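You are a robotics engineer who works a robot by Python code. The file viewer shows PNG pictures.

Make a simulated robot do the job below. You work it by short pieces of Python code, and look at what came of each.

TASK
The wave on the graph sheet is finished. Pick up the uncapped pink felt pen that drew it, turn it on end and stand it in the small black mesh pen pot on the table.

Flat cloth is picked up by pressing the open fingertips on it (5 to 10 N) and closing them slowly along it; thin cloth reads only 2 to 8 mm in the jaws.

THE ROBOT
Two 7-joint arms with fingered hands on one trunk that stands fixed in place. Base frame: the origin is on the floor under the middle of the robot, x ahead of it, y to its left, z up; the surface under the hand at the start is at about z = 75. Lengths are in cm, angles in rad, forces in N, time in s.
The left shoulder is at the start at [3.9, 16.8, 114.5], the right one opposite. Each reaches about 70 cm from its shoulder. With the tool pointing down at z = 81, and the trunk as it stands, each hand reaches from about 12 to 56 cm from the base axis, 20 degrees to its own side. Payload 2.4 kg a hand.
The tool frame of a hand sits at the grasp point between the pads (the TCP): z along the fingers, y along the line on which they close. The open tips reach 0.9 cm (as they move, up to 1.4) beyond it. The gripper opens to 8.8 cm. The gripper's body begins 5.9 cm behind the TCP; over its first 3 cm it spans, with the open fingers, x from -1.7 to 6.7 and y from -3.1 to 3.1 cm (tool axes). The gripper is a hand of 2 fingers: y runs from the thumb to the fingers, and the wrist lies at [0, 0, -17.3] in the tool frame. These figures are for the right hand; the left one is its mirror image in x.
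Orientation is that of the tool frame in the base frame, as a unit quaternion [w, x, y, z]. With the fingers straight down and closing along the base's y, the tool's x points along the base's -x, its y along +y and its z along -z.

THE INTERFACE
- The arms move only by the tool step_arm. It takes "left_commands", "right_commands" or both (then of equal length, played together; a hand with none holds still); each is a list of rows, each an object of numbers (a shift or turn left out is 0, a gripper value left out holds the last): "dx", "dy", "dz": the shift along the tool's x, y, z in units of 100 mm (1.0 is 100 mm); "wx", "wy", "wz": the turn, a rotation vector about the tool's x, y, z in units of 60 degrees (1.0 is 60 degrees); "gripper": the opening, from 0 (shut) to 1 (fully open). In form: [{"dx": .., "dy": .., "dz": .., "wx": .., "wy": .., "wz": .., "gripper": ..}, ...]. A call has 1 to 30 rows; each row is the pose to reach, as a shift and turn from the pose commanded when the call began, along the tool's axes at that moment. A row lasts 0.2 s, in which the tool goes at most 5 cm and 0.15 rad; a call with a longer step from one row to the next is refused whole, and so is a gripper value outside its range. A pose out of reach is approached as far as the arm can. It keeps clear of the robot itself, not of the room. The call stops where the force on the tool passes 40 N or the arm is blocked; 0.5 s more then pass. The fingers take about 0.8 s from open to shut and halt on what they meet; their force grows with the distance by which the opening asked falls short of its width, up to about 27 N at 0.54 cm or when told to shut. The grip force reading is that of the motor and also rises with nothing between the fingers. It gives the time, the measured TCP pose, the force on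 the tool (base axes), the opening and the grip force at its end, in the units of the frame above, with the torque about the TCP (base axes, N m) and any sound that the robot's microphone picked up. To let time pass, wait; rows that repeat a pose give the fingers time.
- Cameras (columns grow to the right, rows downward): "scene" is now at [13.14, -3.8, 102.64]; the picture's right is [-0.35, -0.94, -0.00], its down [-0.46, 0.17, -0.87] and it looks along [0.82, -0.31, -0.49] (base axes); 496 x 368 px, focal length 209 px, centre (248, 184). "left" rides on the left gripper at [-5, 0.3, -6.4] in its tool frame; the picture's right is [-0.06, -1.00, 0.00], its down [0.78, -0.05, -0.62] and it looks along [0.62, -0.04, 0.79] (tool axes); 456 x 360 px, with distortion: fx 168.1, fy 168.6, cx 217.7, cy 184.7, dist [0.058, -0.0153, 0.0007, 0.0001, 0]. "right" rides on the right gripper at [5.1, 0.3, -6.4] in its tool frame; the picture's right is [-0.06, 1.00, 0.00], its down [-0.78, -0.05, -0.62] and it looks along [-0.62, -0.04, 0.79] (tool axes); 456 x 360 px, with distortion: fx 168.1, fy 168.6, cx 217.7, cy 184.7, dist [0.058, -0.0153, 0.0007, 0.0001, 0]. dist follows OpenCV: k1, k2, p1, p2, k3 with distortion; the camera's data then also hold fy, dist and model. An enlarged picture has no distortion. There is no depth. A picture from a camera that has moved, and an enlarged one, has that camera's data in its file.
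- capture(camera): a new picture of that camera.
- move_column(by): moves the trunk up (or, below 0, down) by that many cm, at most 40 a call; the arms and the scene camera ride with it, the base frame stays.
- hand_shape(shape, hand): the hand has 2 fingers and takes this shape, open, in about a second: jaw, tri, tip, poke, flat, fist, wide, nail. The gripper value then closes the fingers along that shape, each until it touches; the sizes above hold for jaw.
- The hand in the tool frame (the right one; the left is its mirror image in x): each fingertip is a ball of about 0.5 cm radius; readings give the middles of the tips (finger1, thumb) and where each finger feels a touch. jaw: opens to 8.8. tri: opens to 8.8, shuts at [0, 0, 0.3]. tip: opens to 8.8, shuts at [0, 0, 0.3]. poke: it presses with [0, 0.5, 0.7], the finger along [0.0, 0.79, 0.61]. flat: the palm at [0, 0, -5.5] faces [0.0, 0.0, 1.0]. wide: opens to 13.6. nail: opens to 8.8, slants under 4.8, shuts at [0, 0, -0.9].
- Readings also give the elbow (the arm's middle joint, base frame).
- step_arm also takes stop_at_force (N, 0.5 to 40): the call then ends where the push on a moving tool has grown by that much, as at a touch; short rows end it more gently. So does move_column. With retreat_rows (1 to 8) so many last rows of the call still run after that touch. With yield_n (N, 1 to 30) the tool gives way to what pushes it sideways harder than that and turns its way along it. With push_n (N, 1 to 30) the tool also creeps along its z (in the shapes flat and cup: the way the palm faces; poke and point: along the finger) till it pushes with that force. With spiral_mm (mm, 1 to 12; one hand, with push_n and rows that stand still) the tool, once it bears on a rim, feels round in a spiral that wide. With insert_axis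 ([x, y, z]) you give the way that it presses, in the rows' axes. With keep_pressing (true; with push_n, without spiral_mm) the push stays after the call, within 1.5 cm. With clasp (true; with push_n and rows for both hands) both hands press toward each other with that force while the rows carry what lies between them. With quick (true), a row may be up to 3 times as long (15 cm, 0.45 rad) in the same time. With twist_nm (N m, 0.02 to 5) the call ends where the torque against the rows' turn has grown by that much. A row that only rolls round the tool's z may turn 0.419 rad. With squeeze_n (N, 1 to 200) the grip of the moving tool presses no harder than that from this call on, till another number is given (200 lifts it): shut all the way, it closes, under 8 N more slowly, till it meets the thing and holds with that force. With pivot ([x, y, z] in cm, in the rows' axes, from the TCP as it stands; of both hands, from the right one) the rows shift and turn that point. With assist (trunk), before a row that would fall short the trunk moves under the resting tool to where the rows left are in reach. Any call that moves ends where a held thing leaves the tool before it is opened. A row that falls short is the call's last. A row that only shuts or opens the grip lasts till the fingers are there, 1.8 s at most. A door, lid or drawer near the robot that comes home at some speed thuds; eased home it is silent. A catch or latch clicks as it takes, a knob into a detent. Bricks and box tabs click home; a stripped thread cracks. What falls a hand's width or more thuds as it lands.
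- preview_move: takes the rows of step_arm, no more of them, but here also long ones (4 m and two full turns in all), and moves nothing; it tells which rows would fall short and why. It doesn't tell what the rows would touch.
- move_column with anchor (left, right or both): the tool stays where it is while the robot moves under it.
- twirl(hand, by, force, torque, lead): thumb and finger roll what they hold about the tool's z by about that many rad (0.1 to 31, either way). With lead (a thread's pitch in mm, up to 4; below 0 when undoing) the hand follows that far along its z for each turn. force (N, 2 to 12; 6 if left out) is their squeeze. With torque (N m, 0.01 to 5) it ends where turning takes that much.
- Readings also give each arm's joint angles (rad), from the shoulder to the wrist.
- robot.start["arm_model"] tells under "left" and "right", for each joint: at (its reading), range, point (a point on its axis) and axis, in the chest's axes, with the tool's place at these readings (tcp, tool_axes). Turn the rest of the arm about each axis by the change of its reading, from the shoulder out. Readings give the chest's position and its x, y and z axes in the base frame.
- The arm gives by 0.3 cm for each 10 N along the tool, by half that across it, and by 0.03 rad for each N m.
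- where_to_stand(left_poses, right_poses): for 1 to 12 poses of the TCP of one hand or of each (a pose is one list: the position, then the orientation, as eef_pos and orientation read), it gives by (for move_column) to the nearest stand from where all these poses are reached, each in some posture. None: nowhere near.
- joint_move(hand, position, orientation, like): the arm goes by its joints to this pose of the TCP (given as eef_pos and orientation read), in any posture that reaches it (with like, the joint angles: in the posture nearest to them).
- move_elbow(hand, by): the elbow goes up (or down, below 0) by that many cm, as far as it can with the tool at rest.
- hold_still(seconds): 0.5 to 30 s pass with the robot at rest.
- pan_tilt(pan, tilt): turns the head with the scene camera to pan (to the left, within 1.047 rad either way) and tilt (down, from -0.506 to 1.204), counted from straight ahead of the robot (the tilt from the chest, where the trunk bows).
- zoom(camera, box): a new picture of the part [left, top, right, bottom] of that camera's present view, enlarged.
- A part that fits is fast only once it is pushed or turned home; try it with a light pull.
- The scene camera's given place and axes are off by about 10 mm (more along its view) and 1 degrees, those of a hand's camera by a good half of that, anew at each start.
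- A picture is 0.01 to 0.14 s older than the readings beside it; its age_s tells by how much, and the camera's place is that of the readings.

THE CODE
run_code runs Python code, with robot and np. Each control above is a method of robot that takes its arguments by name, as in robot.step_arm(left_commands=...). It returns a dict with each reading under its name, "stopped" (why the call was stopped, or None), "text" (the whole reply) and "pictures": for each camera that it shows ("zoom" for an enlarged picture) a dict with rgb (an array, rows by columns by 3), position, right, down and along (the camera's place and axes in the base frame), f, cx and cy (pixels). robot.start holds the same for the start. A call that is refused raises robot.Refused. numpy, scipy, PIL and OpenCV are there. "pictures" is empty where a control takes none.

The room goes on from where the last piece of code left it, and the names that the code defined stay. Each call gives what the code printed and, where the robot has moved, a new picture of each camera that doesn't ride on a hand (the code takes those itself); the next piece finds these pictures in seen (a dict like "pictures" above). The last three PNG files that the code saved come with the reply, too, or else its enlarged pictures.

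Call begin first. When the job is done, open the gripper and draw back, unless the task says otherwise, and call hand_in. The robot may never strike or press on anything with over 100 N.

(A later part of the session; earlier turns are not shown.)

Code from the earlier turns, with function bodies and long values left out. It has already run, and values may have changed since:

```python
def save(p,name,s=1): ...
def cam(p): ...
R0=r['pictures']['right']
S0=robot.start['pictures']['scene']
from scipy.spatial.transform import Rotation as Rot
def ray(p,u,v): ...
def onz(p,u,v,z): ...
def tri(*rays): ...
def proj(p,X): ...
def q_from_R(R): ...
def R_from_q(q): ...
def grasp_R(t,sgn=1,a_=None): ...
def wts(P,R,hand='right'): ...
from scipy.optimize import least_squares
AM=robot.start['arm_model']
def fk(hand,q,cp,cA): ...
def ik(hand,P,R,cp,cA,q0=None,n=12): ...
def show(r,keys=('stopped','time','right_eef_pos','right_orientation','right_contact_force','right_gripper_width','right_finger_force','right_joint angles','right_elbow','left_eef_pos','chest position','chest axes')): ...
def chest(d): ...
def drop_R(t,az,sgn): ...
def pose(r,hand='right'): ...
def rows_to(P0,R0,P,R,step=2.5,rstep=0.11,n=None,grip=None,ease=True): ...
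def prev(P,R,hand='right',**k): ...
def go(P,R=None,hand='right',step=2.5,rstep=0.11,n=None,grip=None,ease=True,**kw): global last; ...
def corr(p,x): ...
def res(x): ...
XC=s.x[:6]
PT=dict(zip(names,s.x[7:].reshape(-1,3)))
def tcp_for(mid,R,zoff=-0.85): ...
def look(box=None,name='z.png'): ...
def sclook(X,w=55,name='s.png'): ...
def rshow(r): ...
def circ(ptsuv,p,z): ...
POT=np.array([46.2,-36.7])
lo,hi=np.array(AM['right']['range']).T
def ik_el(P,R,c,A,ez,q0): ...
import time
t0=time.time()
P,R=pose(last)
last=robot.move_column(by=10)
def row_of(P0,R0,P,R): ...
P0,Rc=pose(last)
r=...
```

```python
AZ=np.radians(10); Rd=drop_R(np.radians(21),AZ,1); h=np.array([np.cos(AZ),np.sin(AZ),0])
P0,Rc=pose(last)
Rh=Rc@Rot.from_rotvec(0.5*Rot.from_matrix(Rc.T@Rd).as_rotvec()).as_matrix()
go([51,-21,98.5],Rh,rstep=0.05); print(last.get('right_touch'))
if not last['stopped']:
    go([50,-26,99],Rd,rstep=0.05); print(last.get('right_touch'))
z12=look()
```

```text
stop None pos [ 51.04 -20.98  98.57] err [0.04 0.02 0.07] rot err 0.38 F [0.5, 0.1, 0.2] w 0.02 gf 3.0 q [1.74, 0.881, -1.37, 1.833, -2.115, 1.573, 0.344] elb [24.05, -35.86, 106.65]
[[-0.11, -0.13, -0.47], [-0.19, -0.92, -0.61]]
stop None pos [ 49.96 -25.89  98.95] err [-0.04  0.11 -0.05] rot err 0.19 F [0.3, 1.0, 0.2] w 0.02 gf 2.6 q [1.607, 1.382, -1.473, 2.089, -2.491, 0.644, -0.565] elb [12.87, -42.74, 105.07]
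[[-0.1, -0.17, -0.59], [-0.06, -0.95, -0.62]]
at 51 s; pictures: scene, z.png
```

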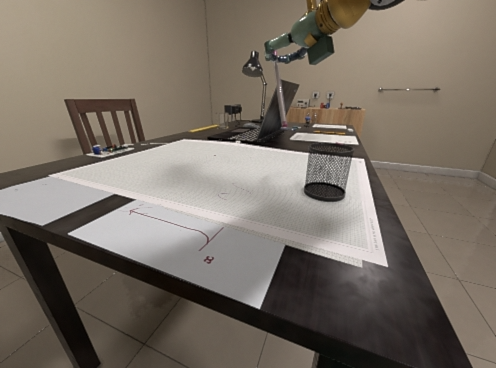

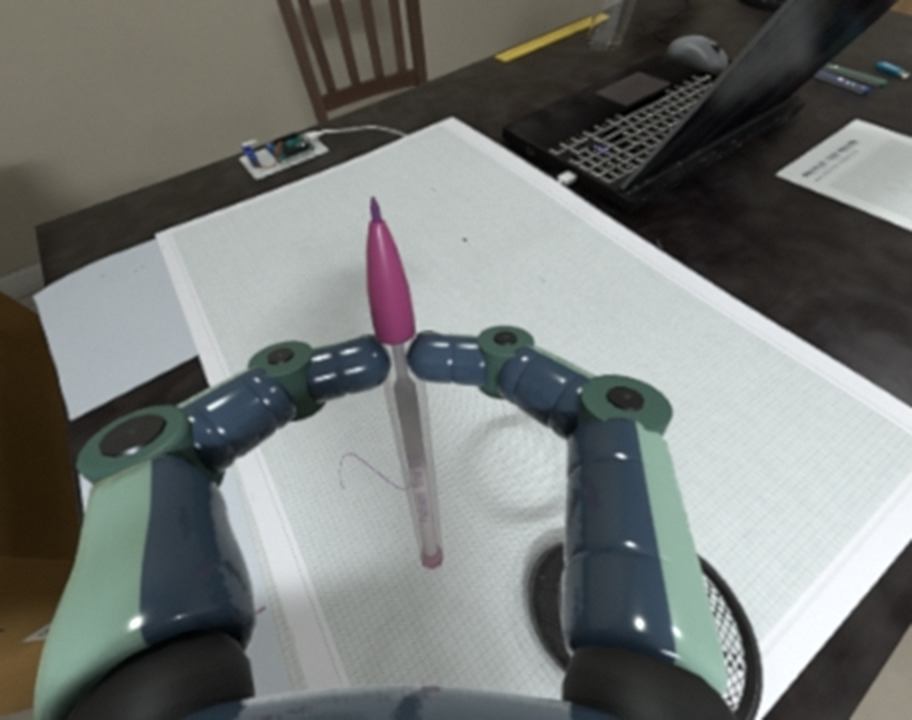

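```python
def pen_in_tool(p,tipuv,rearuv):
    P,R=pose(last); o,d1=ray(p,*tipuv); _,d2=ray(p,*rearuv)
    g=P+R@np.array([-0.05,-0.52,-0.5])
    def res(x):
        A=o+d1*x[0];B=o+d2*x[1];u=(B-A)/np.linalg.norm(B-A)
        return np.r_[np.linalg.norm(B-A)-13.7,np.cross(g-A,u)]
    x=least_squares(res,[7,15]).x; A=o+d1*x[0];B=o+d2*x[1]
    return R.T@(A-P),R.T@(B-P),A,B
tT,rT,A_,B_=pen_in_tool(z12,(375/2,197/2),(432/2,558/2)); print(tT,rT,A_,B_,np.degrees(np.arccos((A_-B_)[2]/13.7)))
tgt=np.r_[POT,88.0]-Rd@rT; print(tgt)
go(tgt,Rd,step=1.0); print(last.get('right_touch'))
z13=look(); 
z14=sclook(np.r_[POT,88],85)
```

```text
[ 2.96 -0.44 -0.62] [-10.73  -0.48  -0.02] [ 50.36 -25.38 101.93] [ 46.07 -26.07  88.94] 18.506172131227398
[ 50.09 -36.5   98.01]
stop None pos [ 49.95 -36.6   98.23] err [-0.14 -0.1   0.22] rot err 0.2 F [1.2, 0.2, 0.2] w 0.02 gf 3.0 q [1.602, 1.525, -1.503, 1.812, -1.885, 0.354, -1.246] elb [9.23, -43.56, 105.3]
[[0.0, -0.17, -0.48], [-0.02, -0.89, -0.6]]
at 54 s; pictures: scene, z.png, s.png
```

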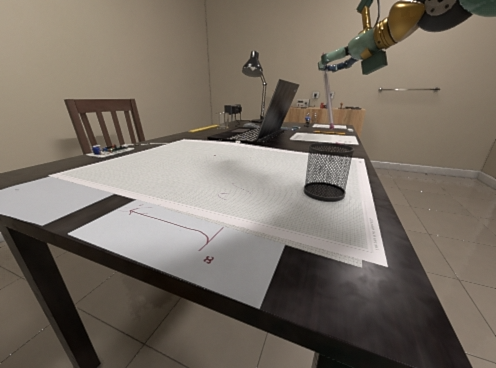

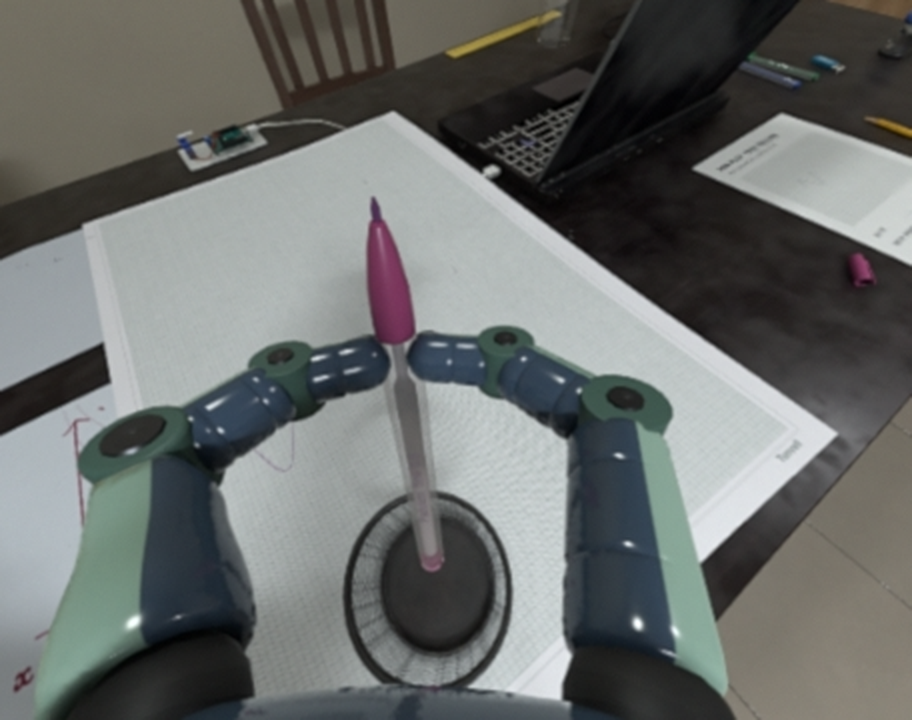

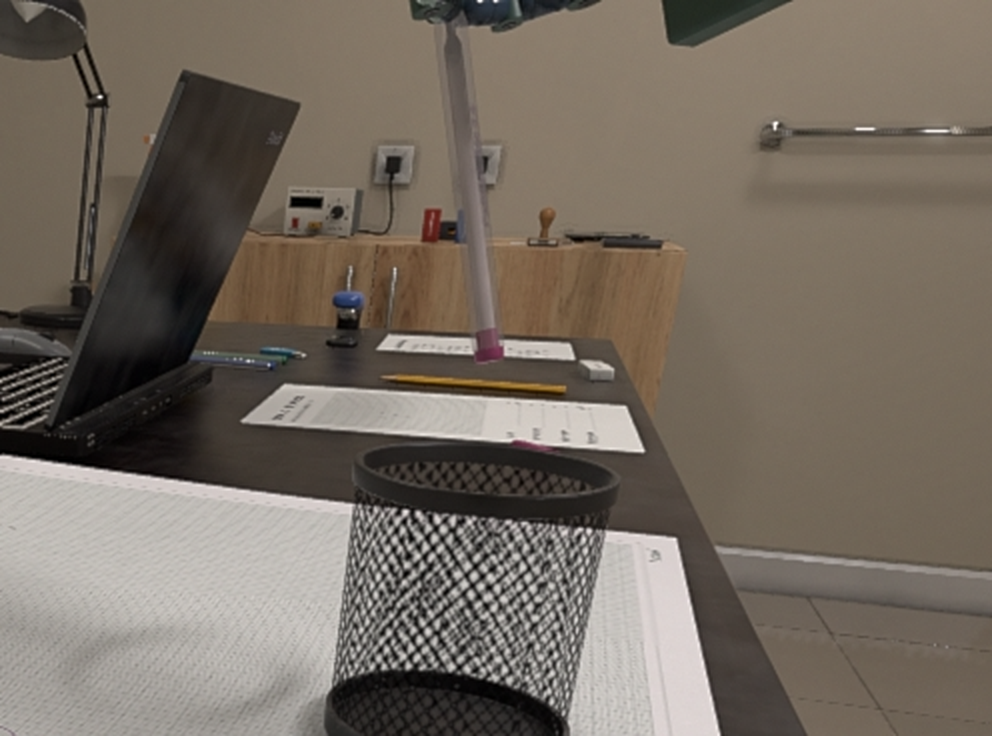

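```python
zr=look([160,235,270,355],'z.png')
rimuv=[(344/2,595/2),(512/2,590/2),(432/2,491/2),(372/2,518/2),(490/2,520/2),(372/2,668/2),(488/2,666/2)]
for z in (84,84.5,85): print(z,circ(rimuv,z13,z))
print('bottom',circ([(381/2,585/2),(494/2,583/2),(436/2,650/2)],z13,75.8))
C,rad=circ(rimuv,z13,84.5)
Rd=drop_R(np.radians(15),AZ,1)
P0,Rc=pose(last)
wp=[(np.r_[C,z]-Rd@rT,Rd) for z in (87,82,78,75)]
r=robot.preview_move(right_commands=[row_of(P0,Rc,*w) for w in wp]); print(r['text'])
```

```text
84 (array([ 45.44, -36.3 ]), np.float64(4.18846733168746))
84.5 (array([ 45.45, -36.34]), np.float64(4.08458920545911))
85 (array([ 45.46, -36.38]), np.float64(3.9807110792315106))
bottom (array([ 45.59, -36.25]), np.float64(4.0079630410861595))
every row is in reach
right fingertips at the last pose, as now bent (base frame): [[47.8, -36.7, 85.4], [47.3, -35.3, 85.5]]
at 54 s; pictures: scene, z.png
```

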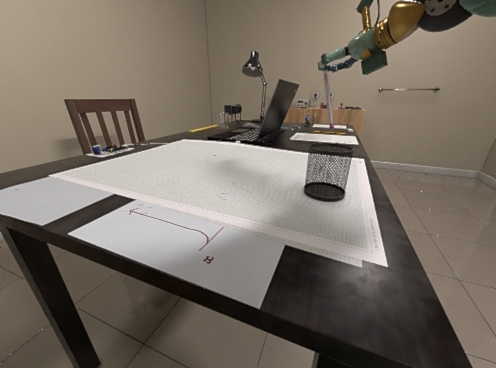

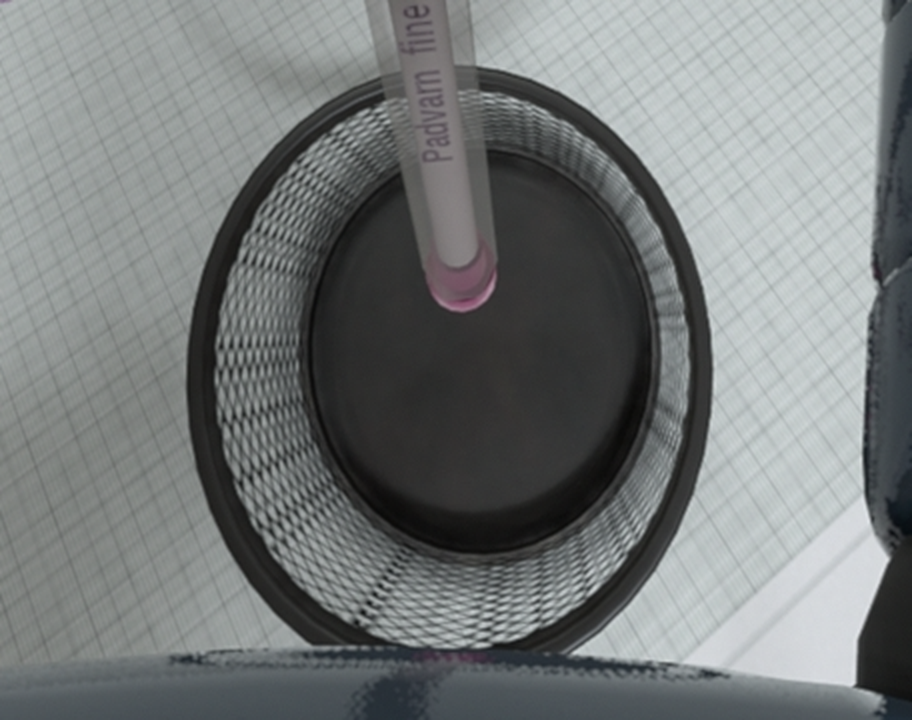

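```python
C=np.array([45.5,-36.3])
go(np.r_[C,87]-Rd@rT,Rd,step=0.8,rstep=0.03)
go(np.r_[C,80.5]-Rd@rT,Rd,step=0.7); print(last.get('right_touch'))
z15=look(); z16=sclook(np.r_[C+[-1,0],85],85)
```

```text
stop None pos [ 48.4  -36.26  97.34] err [ 0.06  0.03 -0.02] rot err 0.49 F [-0.3, 0.5, 0.7] w 0.02 gf 2.7 q [1.536, 1.593, -1.539, 1.902, -2.389, 0.201, -0.768] elb [7.08, -43.83, 105.46]
stop None pos [ 48.41 -36.2   90.69] err [ 0.07  0.09 -0.17] rot err 0.27 F [0.4, 0.3, 1.2] w 0.02 gf 3.3 q [2.492, 1.607, -2.574, 1.895, -2.876, 0.143, -0.333] elb [7.55, -43.99, 100.86]
[[0.03, -0.18, -0.6], [0.01, -0.88, -0.52]]
at 59 s; pictures: scene, z.png, s.png
```

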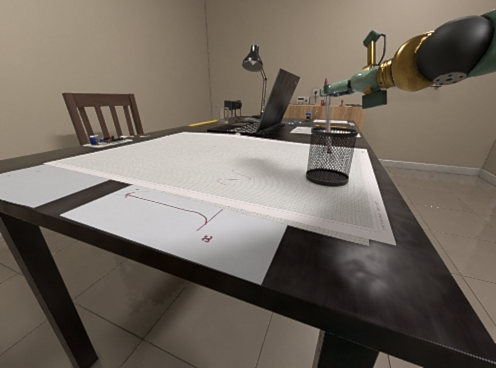

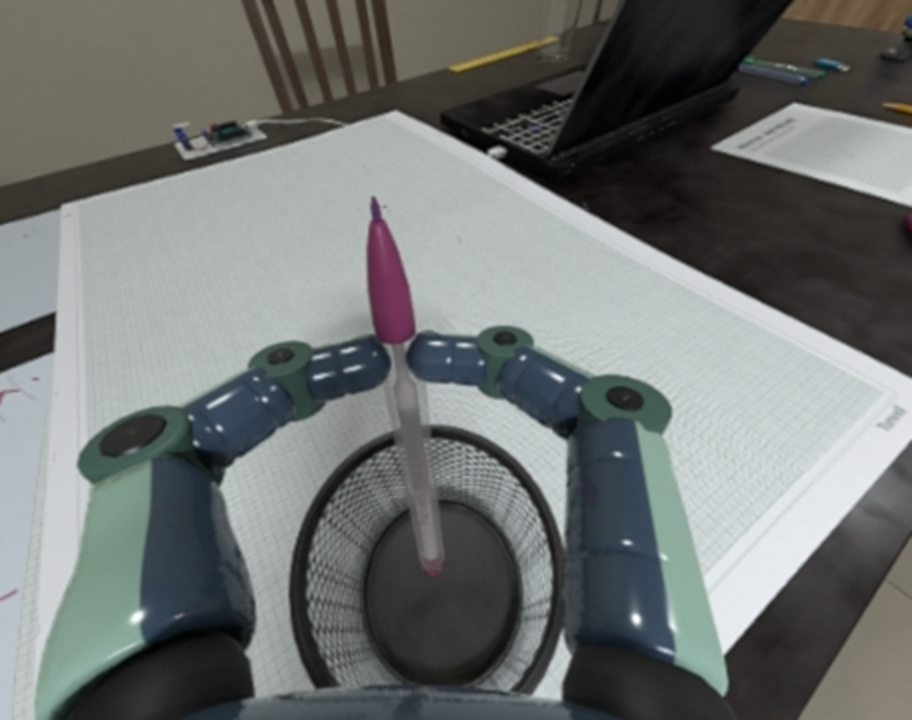

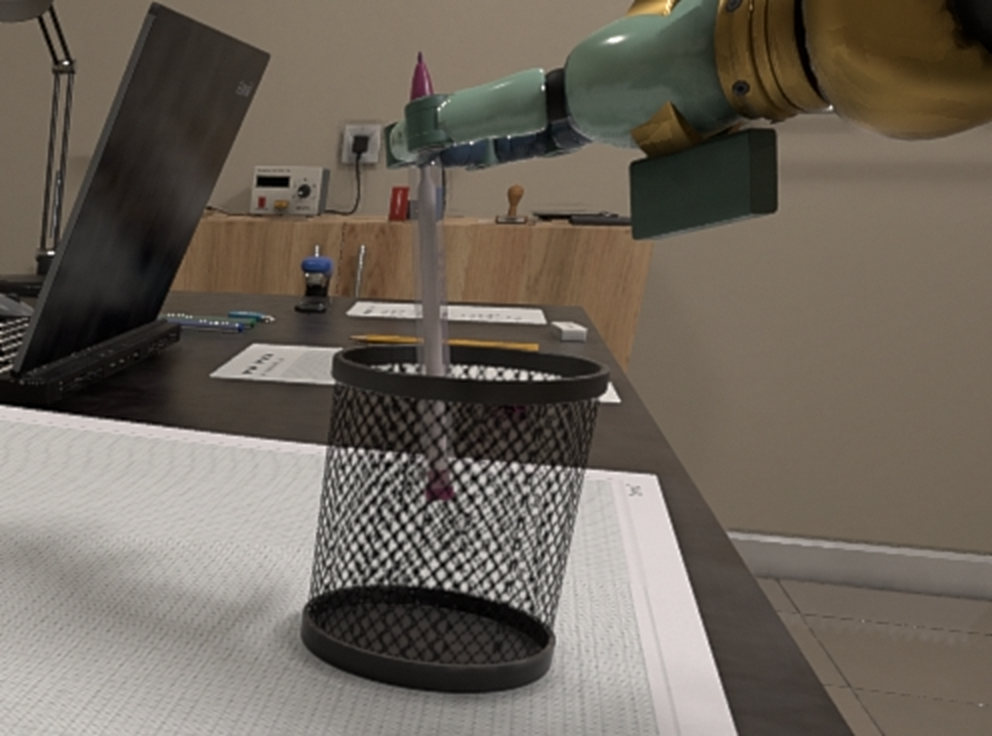

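```python
show(last,('chest position','trunk travel left (down, up)','right_joint angles'))
P,R=pose(last)
def on_tool_y(p,u,v,y):
    o,d=ray(p,u,v); oo=R.T@(o-P);dd=R.T@d; X=oo+dd*(y-oo[1])/dd[1]; return X,P+R@X
print('pen tip/rear',on_tool_y(z16,420/2,52/2,-0.45),on_tool_y(z16,439/2,499/2,-0.48))
for y in (-2,-1,0): print(y,on_tool_y(z16,633/2,238/2,y),on_tool_y(z16,753/2,214/2,y))
print(pen_in_tool(z15,(375/2,197/2),(433/2,565/2)))
rimuv=[(291/2,590/2),(432/2,424/2),(335/2,468/2),(530/2,475/2),(565/2,560/2),(322/2,685/2)]
for z in (84,84.5,85): print(z,circ(rimuv,z15,z))
P0,Rc=pose(last)
wp=[(P+[0,0,-dz],Rd) for dz in (1,2,3,4,5)]
r=robot.preview_move(right_commands=[row_of(P0,Rc,*w) for w in wp]); print(r['text'])
```

```text
chest position : [3.98, -0.17, 102.36]
trunk travel left (down, up) : [-28.5, 56.5]
right_joint angles : [2.492, 1.607, -2.574, 1.895, -2.876, 0.143, -0.333]
pen tip/rear (array([ 4.04, -0.45, -0.02]), array([ 49.33, -35.59,  94.6 ])) (array([-10.67,  -0.48,   0.36]), array([ 45.99, -36.12,  80.28]))
-2 (array([-3.45, -2.  , -7.74]), array([ 39.83, -35.67,  89.33])) (array([ -3.51,  -2.  , -10.89]), array([ 36.81, -36.19,  90.07]))
-1 (array([-3.36, -1.  , -7.17]), array([ 40.57, -36.55,  89.27])) (array([ -3.43,  -1.  , -10.4 ]), array([ 37.47, -37.09,  90.03]))
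0 (array([-3.27,  0.  , -6.6 ]), array([ 41.31, -37.44,  89.21])) (array([-3.34,  0.  , -9.92]), array([ 38.12, -37.99,  89.99]))
(array([ 3.06, -0.45, -0.56]), array([-10.64,  -0.45,  -0.23]), array([ 48.56, -35.72,  93.79]), array([ 45.44, -36.25,  80.46]))
84 (array([ 45.62, -36.24]), np.float64(4.319771574995591))
84.5 (array([ 45.54, -36.29]), np.float64(4.144108394327778))
85 (array([ 45.45, -36.35]), np.float64(3.968445213660965))
right hand would fall short: row 1, 2, 3, 4, 5 (row 1: joint 3, 5 at its end (1 is at the shoulder); short by 0.8 cm and 0.0 rad; another posture of the arm reaches the last pose; with assist the robot looks for a place from which the rows are in reach)
right fingertips at the last pose, as now bent (base frame): [[47.7, -36.6, 85.9], [47.3, -35.3, 86.0]]
at 59 s; pictures: scene
```

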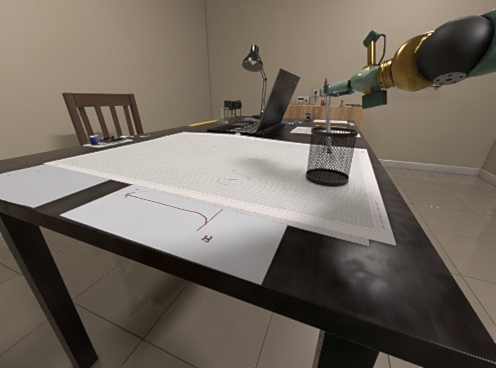

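```python
last=robot.move_column(by=-7,anchor='right'); show(last); print(last.get('right_touch'))
Rd=drop_R(np.radians(17),AZ,1); rT=np.array([-10.65,-0.46,-0.2])
P0,Rc=pose(last)
wp=[(np.r_[C,z]-Rd@rT,Rd) for z in (80,78,76,75.2)]
r=robot.preview_move(right_commands=[row_of(P0,Rc,*w) for w in wp]); print(r['text'])
z16=sclook(np.r_[C+[-1,0],85],85)
```

```text
stopped : None
time : 61.1
right_eef_pos : [48.41, -36.31, 90.86]
right_orientation : [-0.054, 0.789, 0.069, 0.608]
right_contact_force : [-0.3, -0.5, -1.0]
right_gripper_width : 0.02
right_finger_force : 3.0
right_joint angles : [2.344, 1.688, -2.089, 1.979, -1.983, 0.356, -1.185]
right_elbow : [7.23, -43.78, 93.77]
left_eef_pos : [41.74, 5.96, 106.1]
chest position : [5.3, -0.14, 95.58]
chest axes : [[0.9797, 0.0002, -0.2006], [0.0, 1.0, 0.0012], [0.2006, -0.0012, 0.9797]]
[[0.06, -0.25, -0.5], [-0.05, -0.92, -0.69]]
every row is in reach
right fingertips at the last pose, as now bent (base frame): [[48.1, -36.4, 85.5], [47.9, -35.1, 85.5]]
at 61 s; pictures: scene, s.png
```

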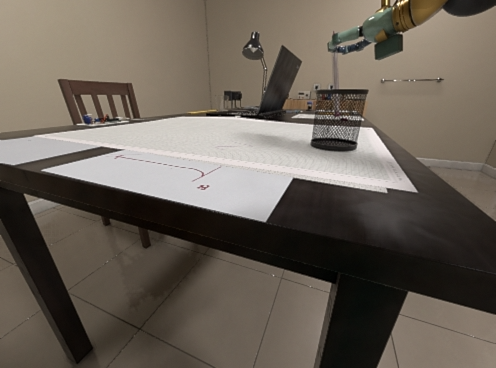

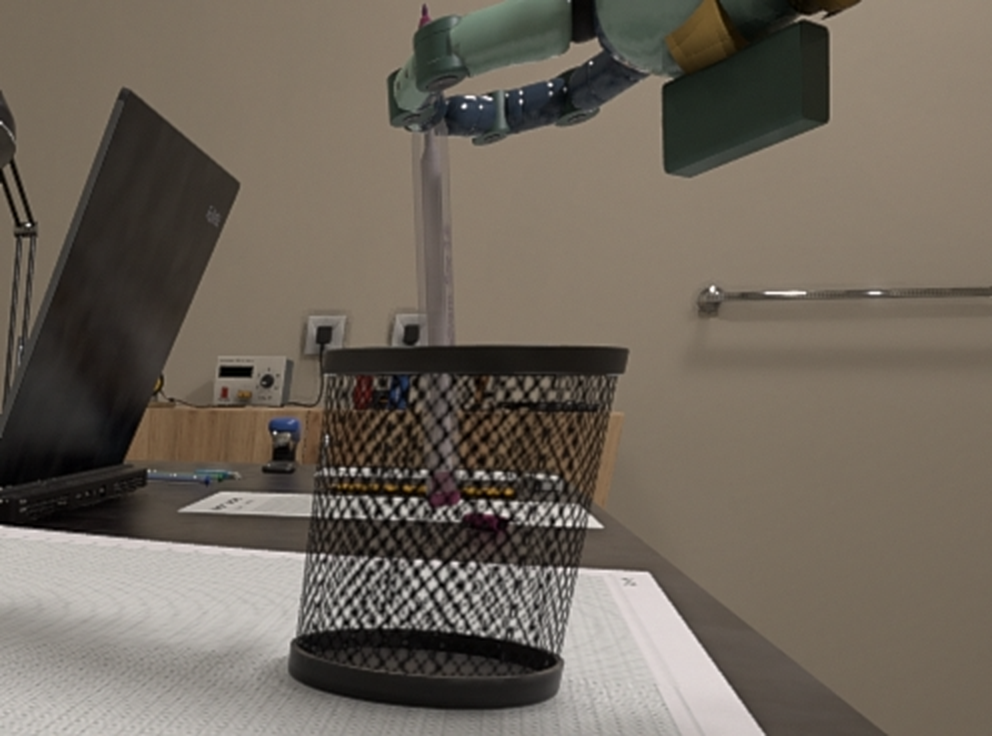

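```python
Rd=drop_R(np.radians(19),AZ,1); B=C-0.3*h[:2]
go(np.r_[B,79.5]-Rd@rT,Rd,step=0.5,rstep=0.02)
go(np.r_[B,76.6]-Rd@rT,Rd,step=0.5); print(last.get('right_touch'))
z15=look(); z16=sclook(np.r_[C+[-1,0],82],70)
```

```text
stop None pos [ 48.72 -35.98  89.41] err [-0.17  0.19 -0.09] rot err 0.38 F [-0.5, -0.9, -0.5] w 0.02 gf 3.1 q [2.321, 1.653, -2.093, 1.96, -1.965, 0.396, -1.192] elb [7.76, -43.67, 94.32]
stop None pos [ 49.16 -36.16  86.65] err [0.27 0.01 0.05] rot err 0.39 F [0.3, 0.9, -1.3] w 0.02 gf 3.0 q [2.265, 1.639, -2.142, 1.937, -2.066, 0.305, -1.108] elb [7.93, -43.72, 93.94]
[[0.03, -0.17, -0.46], [0.0, -0.86, -0.68]]
at 64 s; pictures: scene, z.png, s.png
```

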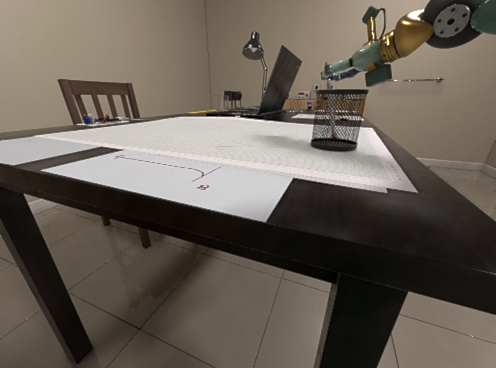

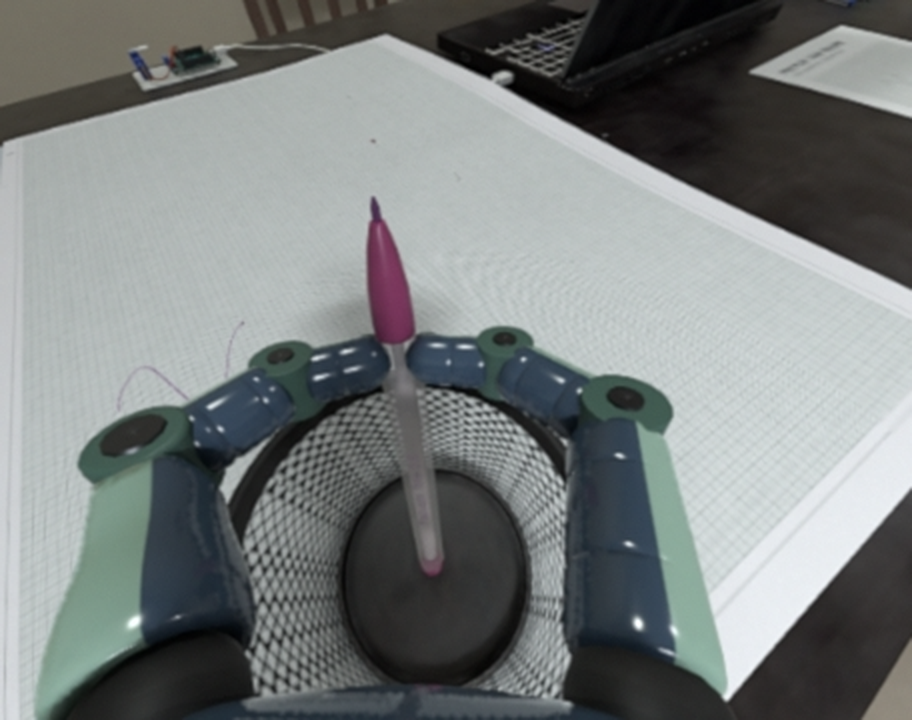

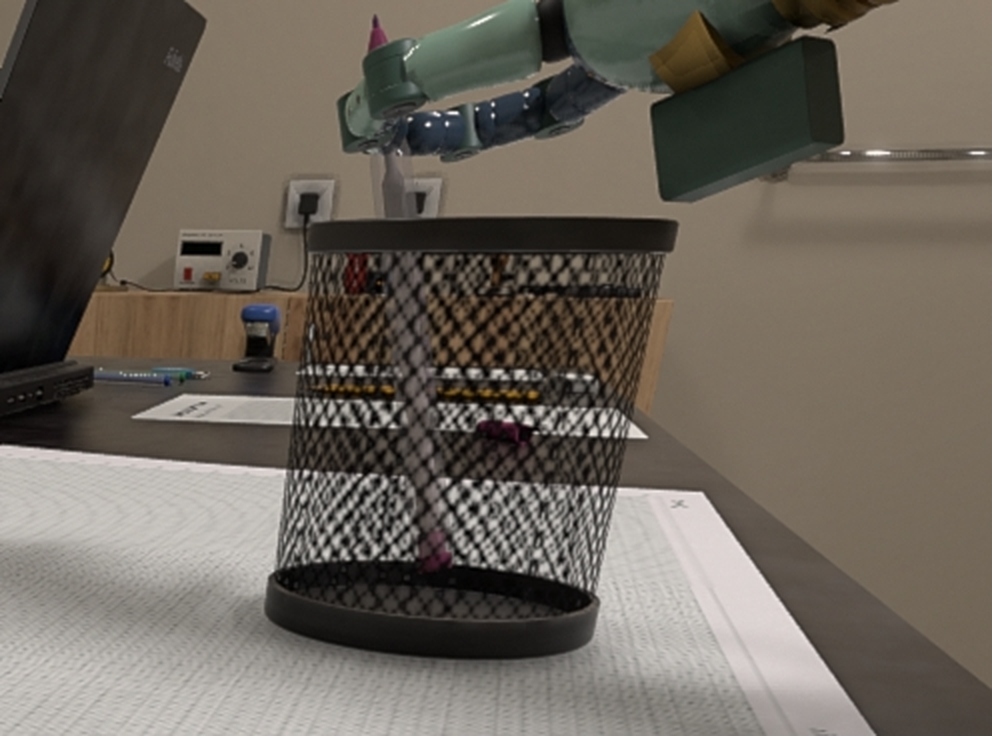

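```python
P,R=pose(last)
go(P+np.array([0,0,-0.8])+0.05*h,R,n=6,ease=False,stop_at_force=3); print(last.get('right_touch'))
z15=look(); z16=sclook(np.r_[C+[-1,0],82],70)
```

```text
stop None pos [ 49.03 -36.09  85.88] err [-0.18  0.06  0.03] rot err 0.0 F [0.0, 0.9, -0.8] w 0.02 gf 3.0 q [2.253, 1.634, -2.161, 1.934, -2.126, 0.279, -1.054] elb [8.38, -43.97, 94.36]
[[-0.01, -0.21, -0.49], [-0.03, -0.81, -0.63]]
at 66 s; pictures: scene, z.png, s.png
```

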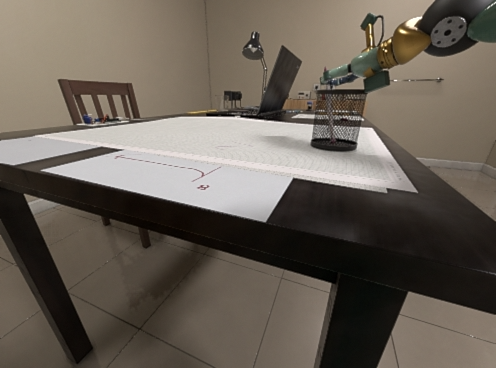

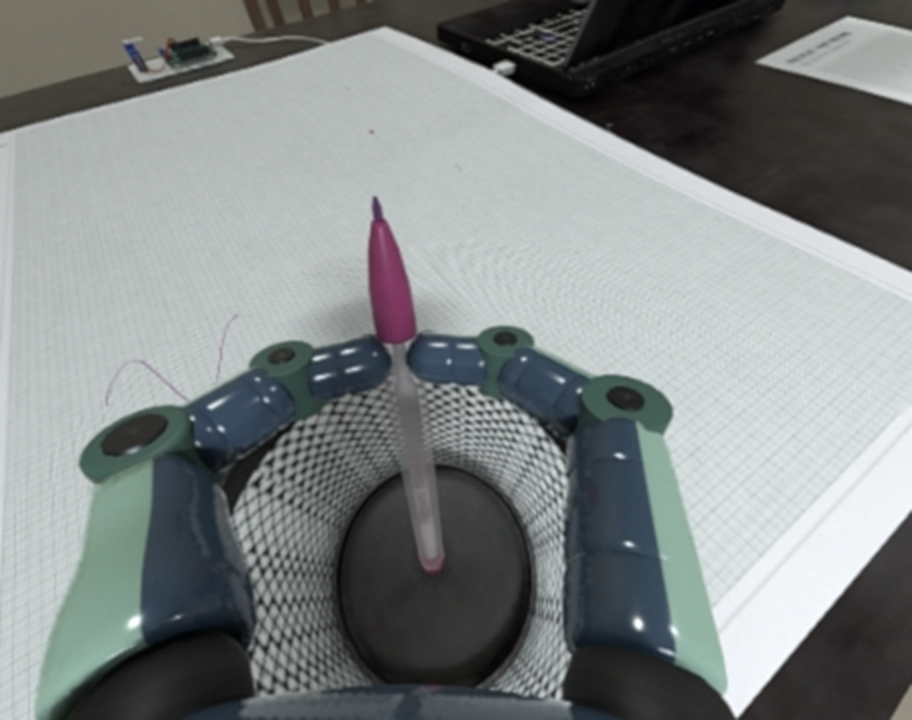

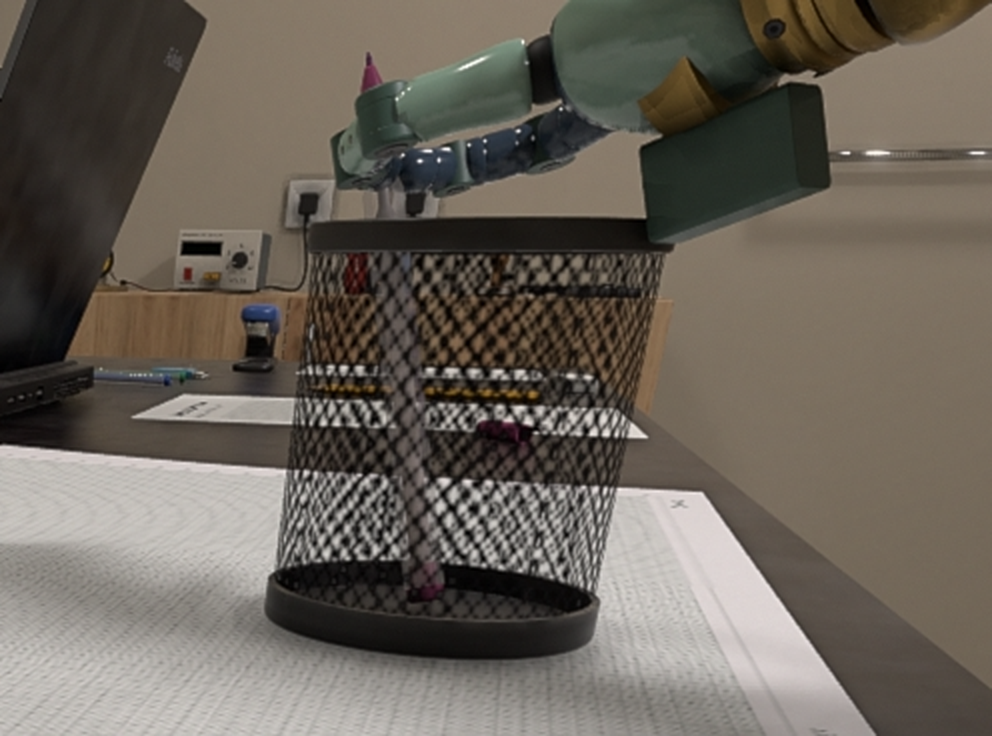

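```python
last=robot.step_arm(right_commands=[{'gripper':g} for g in (0.06,0.12,0.18,0.24,0.3,0.3,0.3)]); rshow(last)
z15=look(); z16=sclook(np.r_[C+[-1,0],82],70)
```

```text
time: 68.6
right_eef_pos: [49.03, -36.1, 85.9]
right_orientation: [-0.051, 0.813, 0.072, 0.576]
right_contact_force: [-0.3, -0.2, 0.2]
right_mean force: [-0.19, -0.06, -0.01]
right_moment: [0.0, 0.02, 0.01]
right_gripper_width: 2.44
right_finger_force: 0.1
right_shape: nail
right_fingertips: [[-0.02, 1.81, -0.78], [-0.01, -1.92, -0.85]]
right_joint angles: [2.253, 1.634, -2.161, 1.934, -2.126, 0.279, -1.054]
right_elbow: [8.38, -43.97, 94.36]
right joints allow a turn about the tool's z of: [4.189, -1.92]
at 69 s; pictures: scene, z.png, s.png
```

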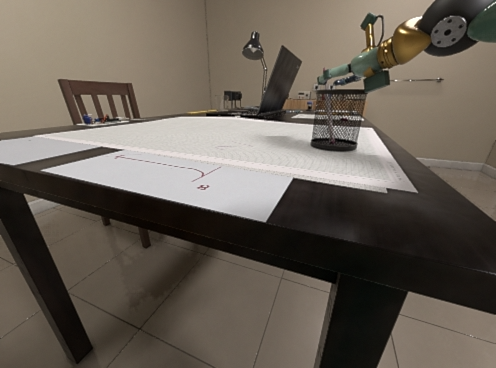

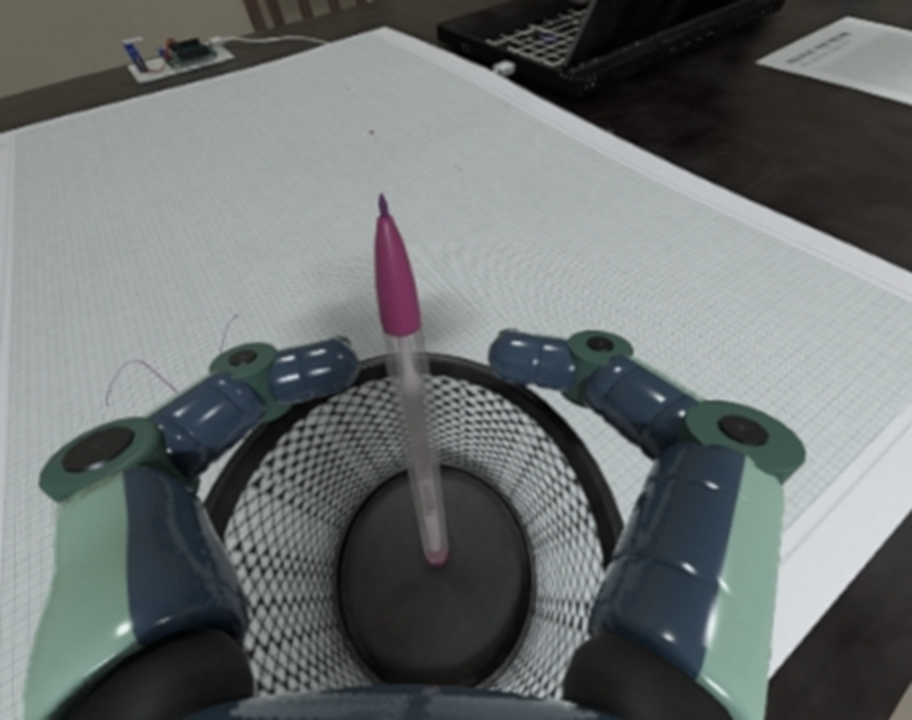

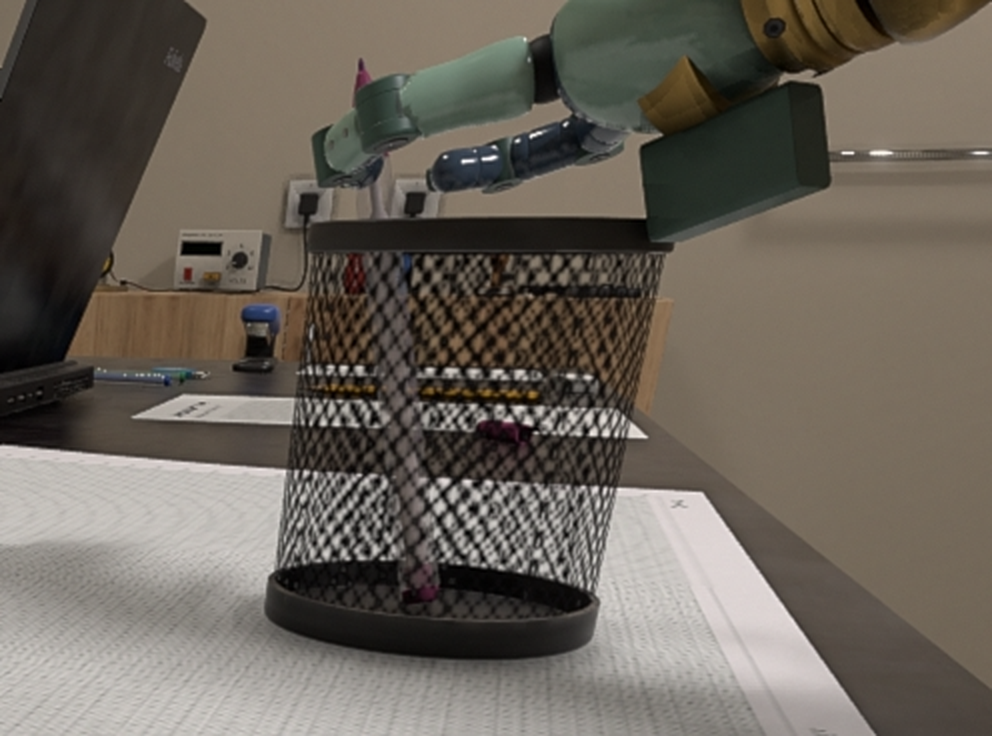

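```python
P,R=pose(last)
go(P+[0,0,4]-1.8*h,R,step=0.7)
go(P+[0,0,12]-4*h,R,step=1.2,grip=1.0)
last=robot.move_column(by=12); show(last)
z15=look(); z16=sclook(np.r_[C,82],60)
```

```text
stop None pos [ 47.33 -36.44  89.88] err [ 0.07 -0.03 -0.02] rot err 0.0 F [-0.3, -0.1, 0.2] w 2.44 gf 0.1 q [2.281, 1.71, -2.007, 1.993, -1.874, 0.443, -1.286] elb [6.42, -43.91, 93.59]
stop None pos [ 44.99 -36.95  97.8 ] err [-0.1  -0.16 -0.1 ] rot err 0.0 F [0.0, 0.4, -0.9] w 8.8 gf 0.1 q [2.361, 1.73, -1.761, 2.007, -1.663, 0.742, -1.395] elb [5.44, -43.97, 93.94]
stopped : None
time : 74.8
right_eef_pos : [45.06, -37.1, 109.79]
right_orientation : [-0.05, 0.813, 0.071, 0.575]
right_contact_force : [0.7, -0.1, -0.2]
right_gripper_width : 8.8
right_finger_force : 0.0
right_joint angles : [1.283, 1.681, -0.88, 1.932, -1.611, 0.6, -1.381]
right_elbow : [4.47, -43.92, 109.09]
left_eef_pos : [41.96, 5.97, 117.99]
chest position : [3.19, -0.04, 107.09]
chest axes : [[0.9931, 0.0002, -0.1169], [0.0, 1.0, 0.0013], [0.1169, -0.0013, 0.9931]]
at 75 s; pictures: scene, z.png, s.png
```

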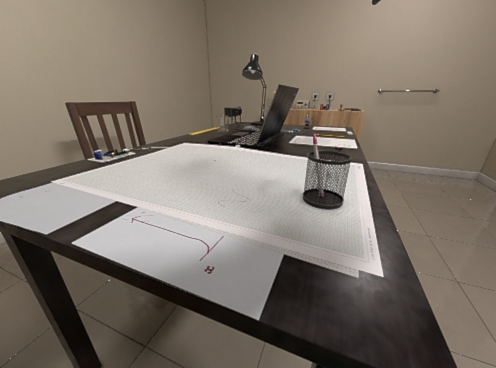

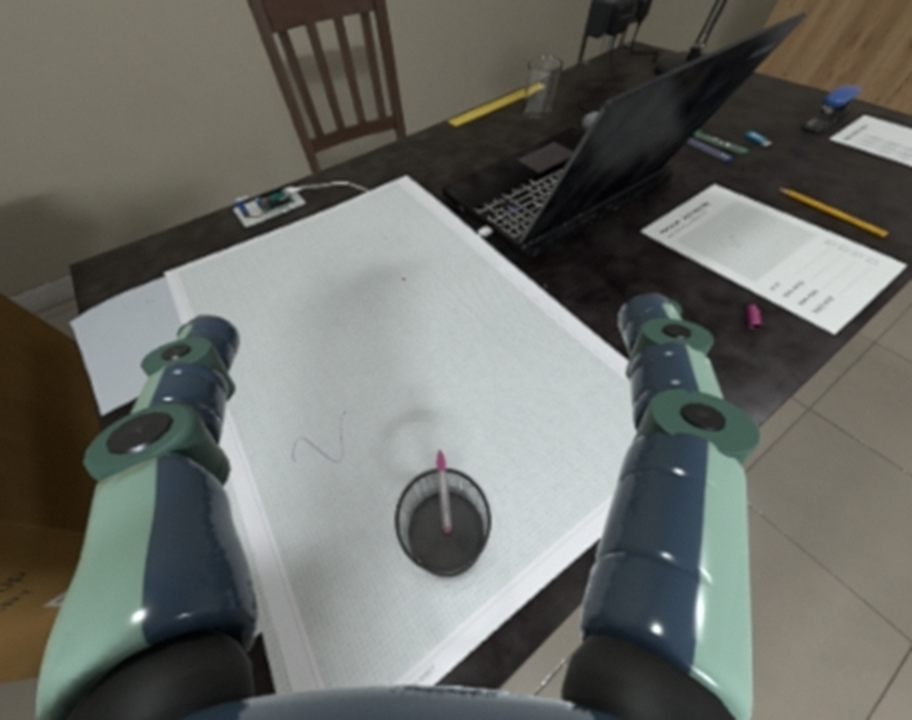

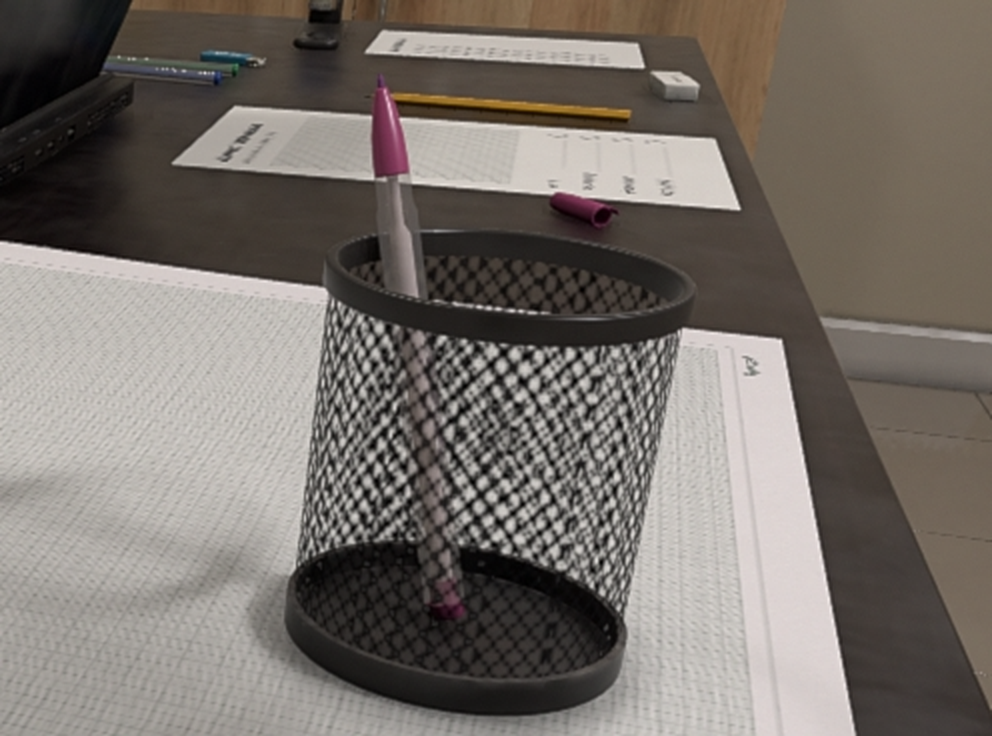

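```python
last=robot.hold_still(seconds=4)
z17=sclook(np.r_[C,82],60)
R0c=corr(R0,XC)
print('far-left corner',onz(R0c,543/2,548/2,75),onz(z15,406/2,177/2,75))
print('near-left corner',onz(R0c,805/2,443/2,75),onz(z15,165/2,273/2,75))
print('dot',PT['dot'],onz(z15,346/2,412/2,75))
sc=robot.capture(camera='scene')['pictures']['scene']
print('near-right corner',onz(S0,380,283,75),onz(sc,383,276,75))
print('pen',tri(ray(z17,380/2,73/2),ray(z15,440/2,450/2)),tri(ray(z17,448/2,613/2),ray(z15,448/2,530/2)))
```

```text
far-left corner [113.9  -14.93  75.  ] [114.48 -16.51  75.  ]
near-left corner [77.77 20.69 75.  ] [79.72 20.76 75.  ]
dot [ 56.92 -20.43  74.98] [ 57.47 -20.67  75.  ]
near-right corner [ 24.67 -28.76  75.  ] [ 25.13 -27.97  75.  ]
pen (array([ 49.76, -35.28,  88.94]), [0.3318855285863839, 0.3318855285863714]) (array([ 45.68, -36.21,  75.09]), [0.17362974513219193, 0.17362974513219054])
at 79 s; pictures: scene, s.png
```

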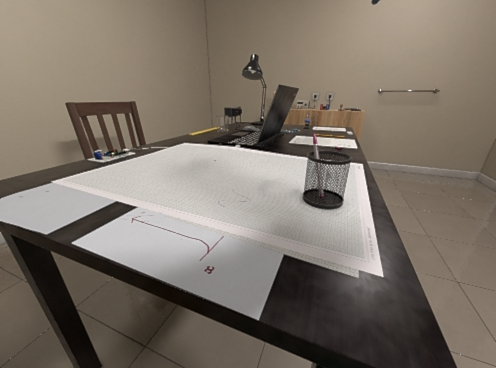

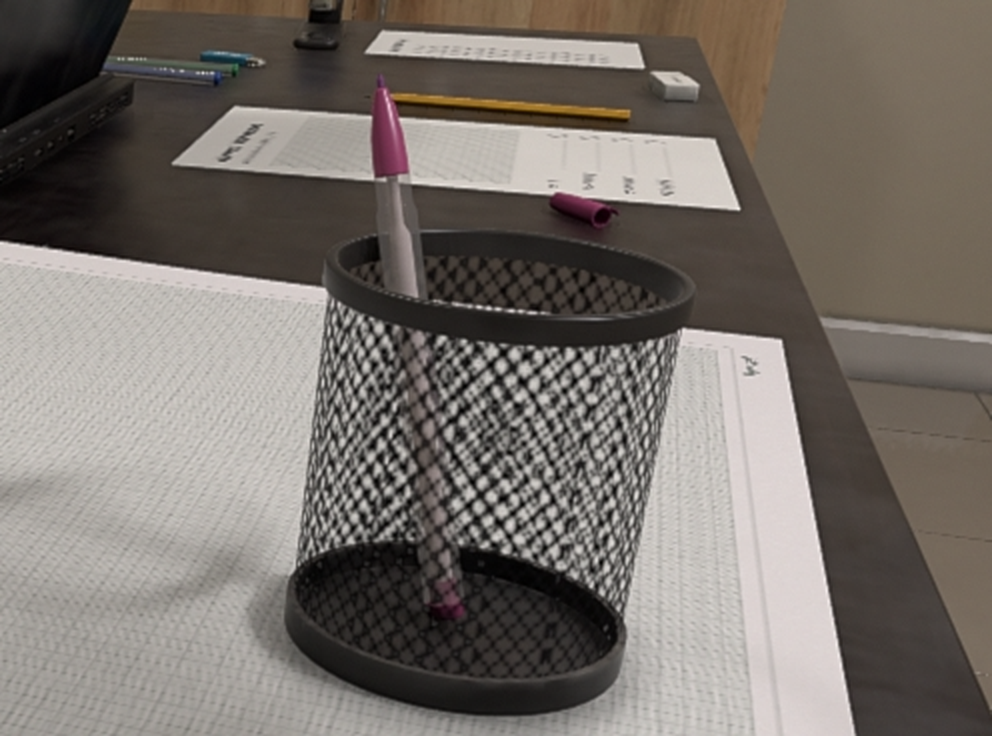

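Request:
hand_in()

```text
Handed in.
```

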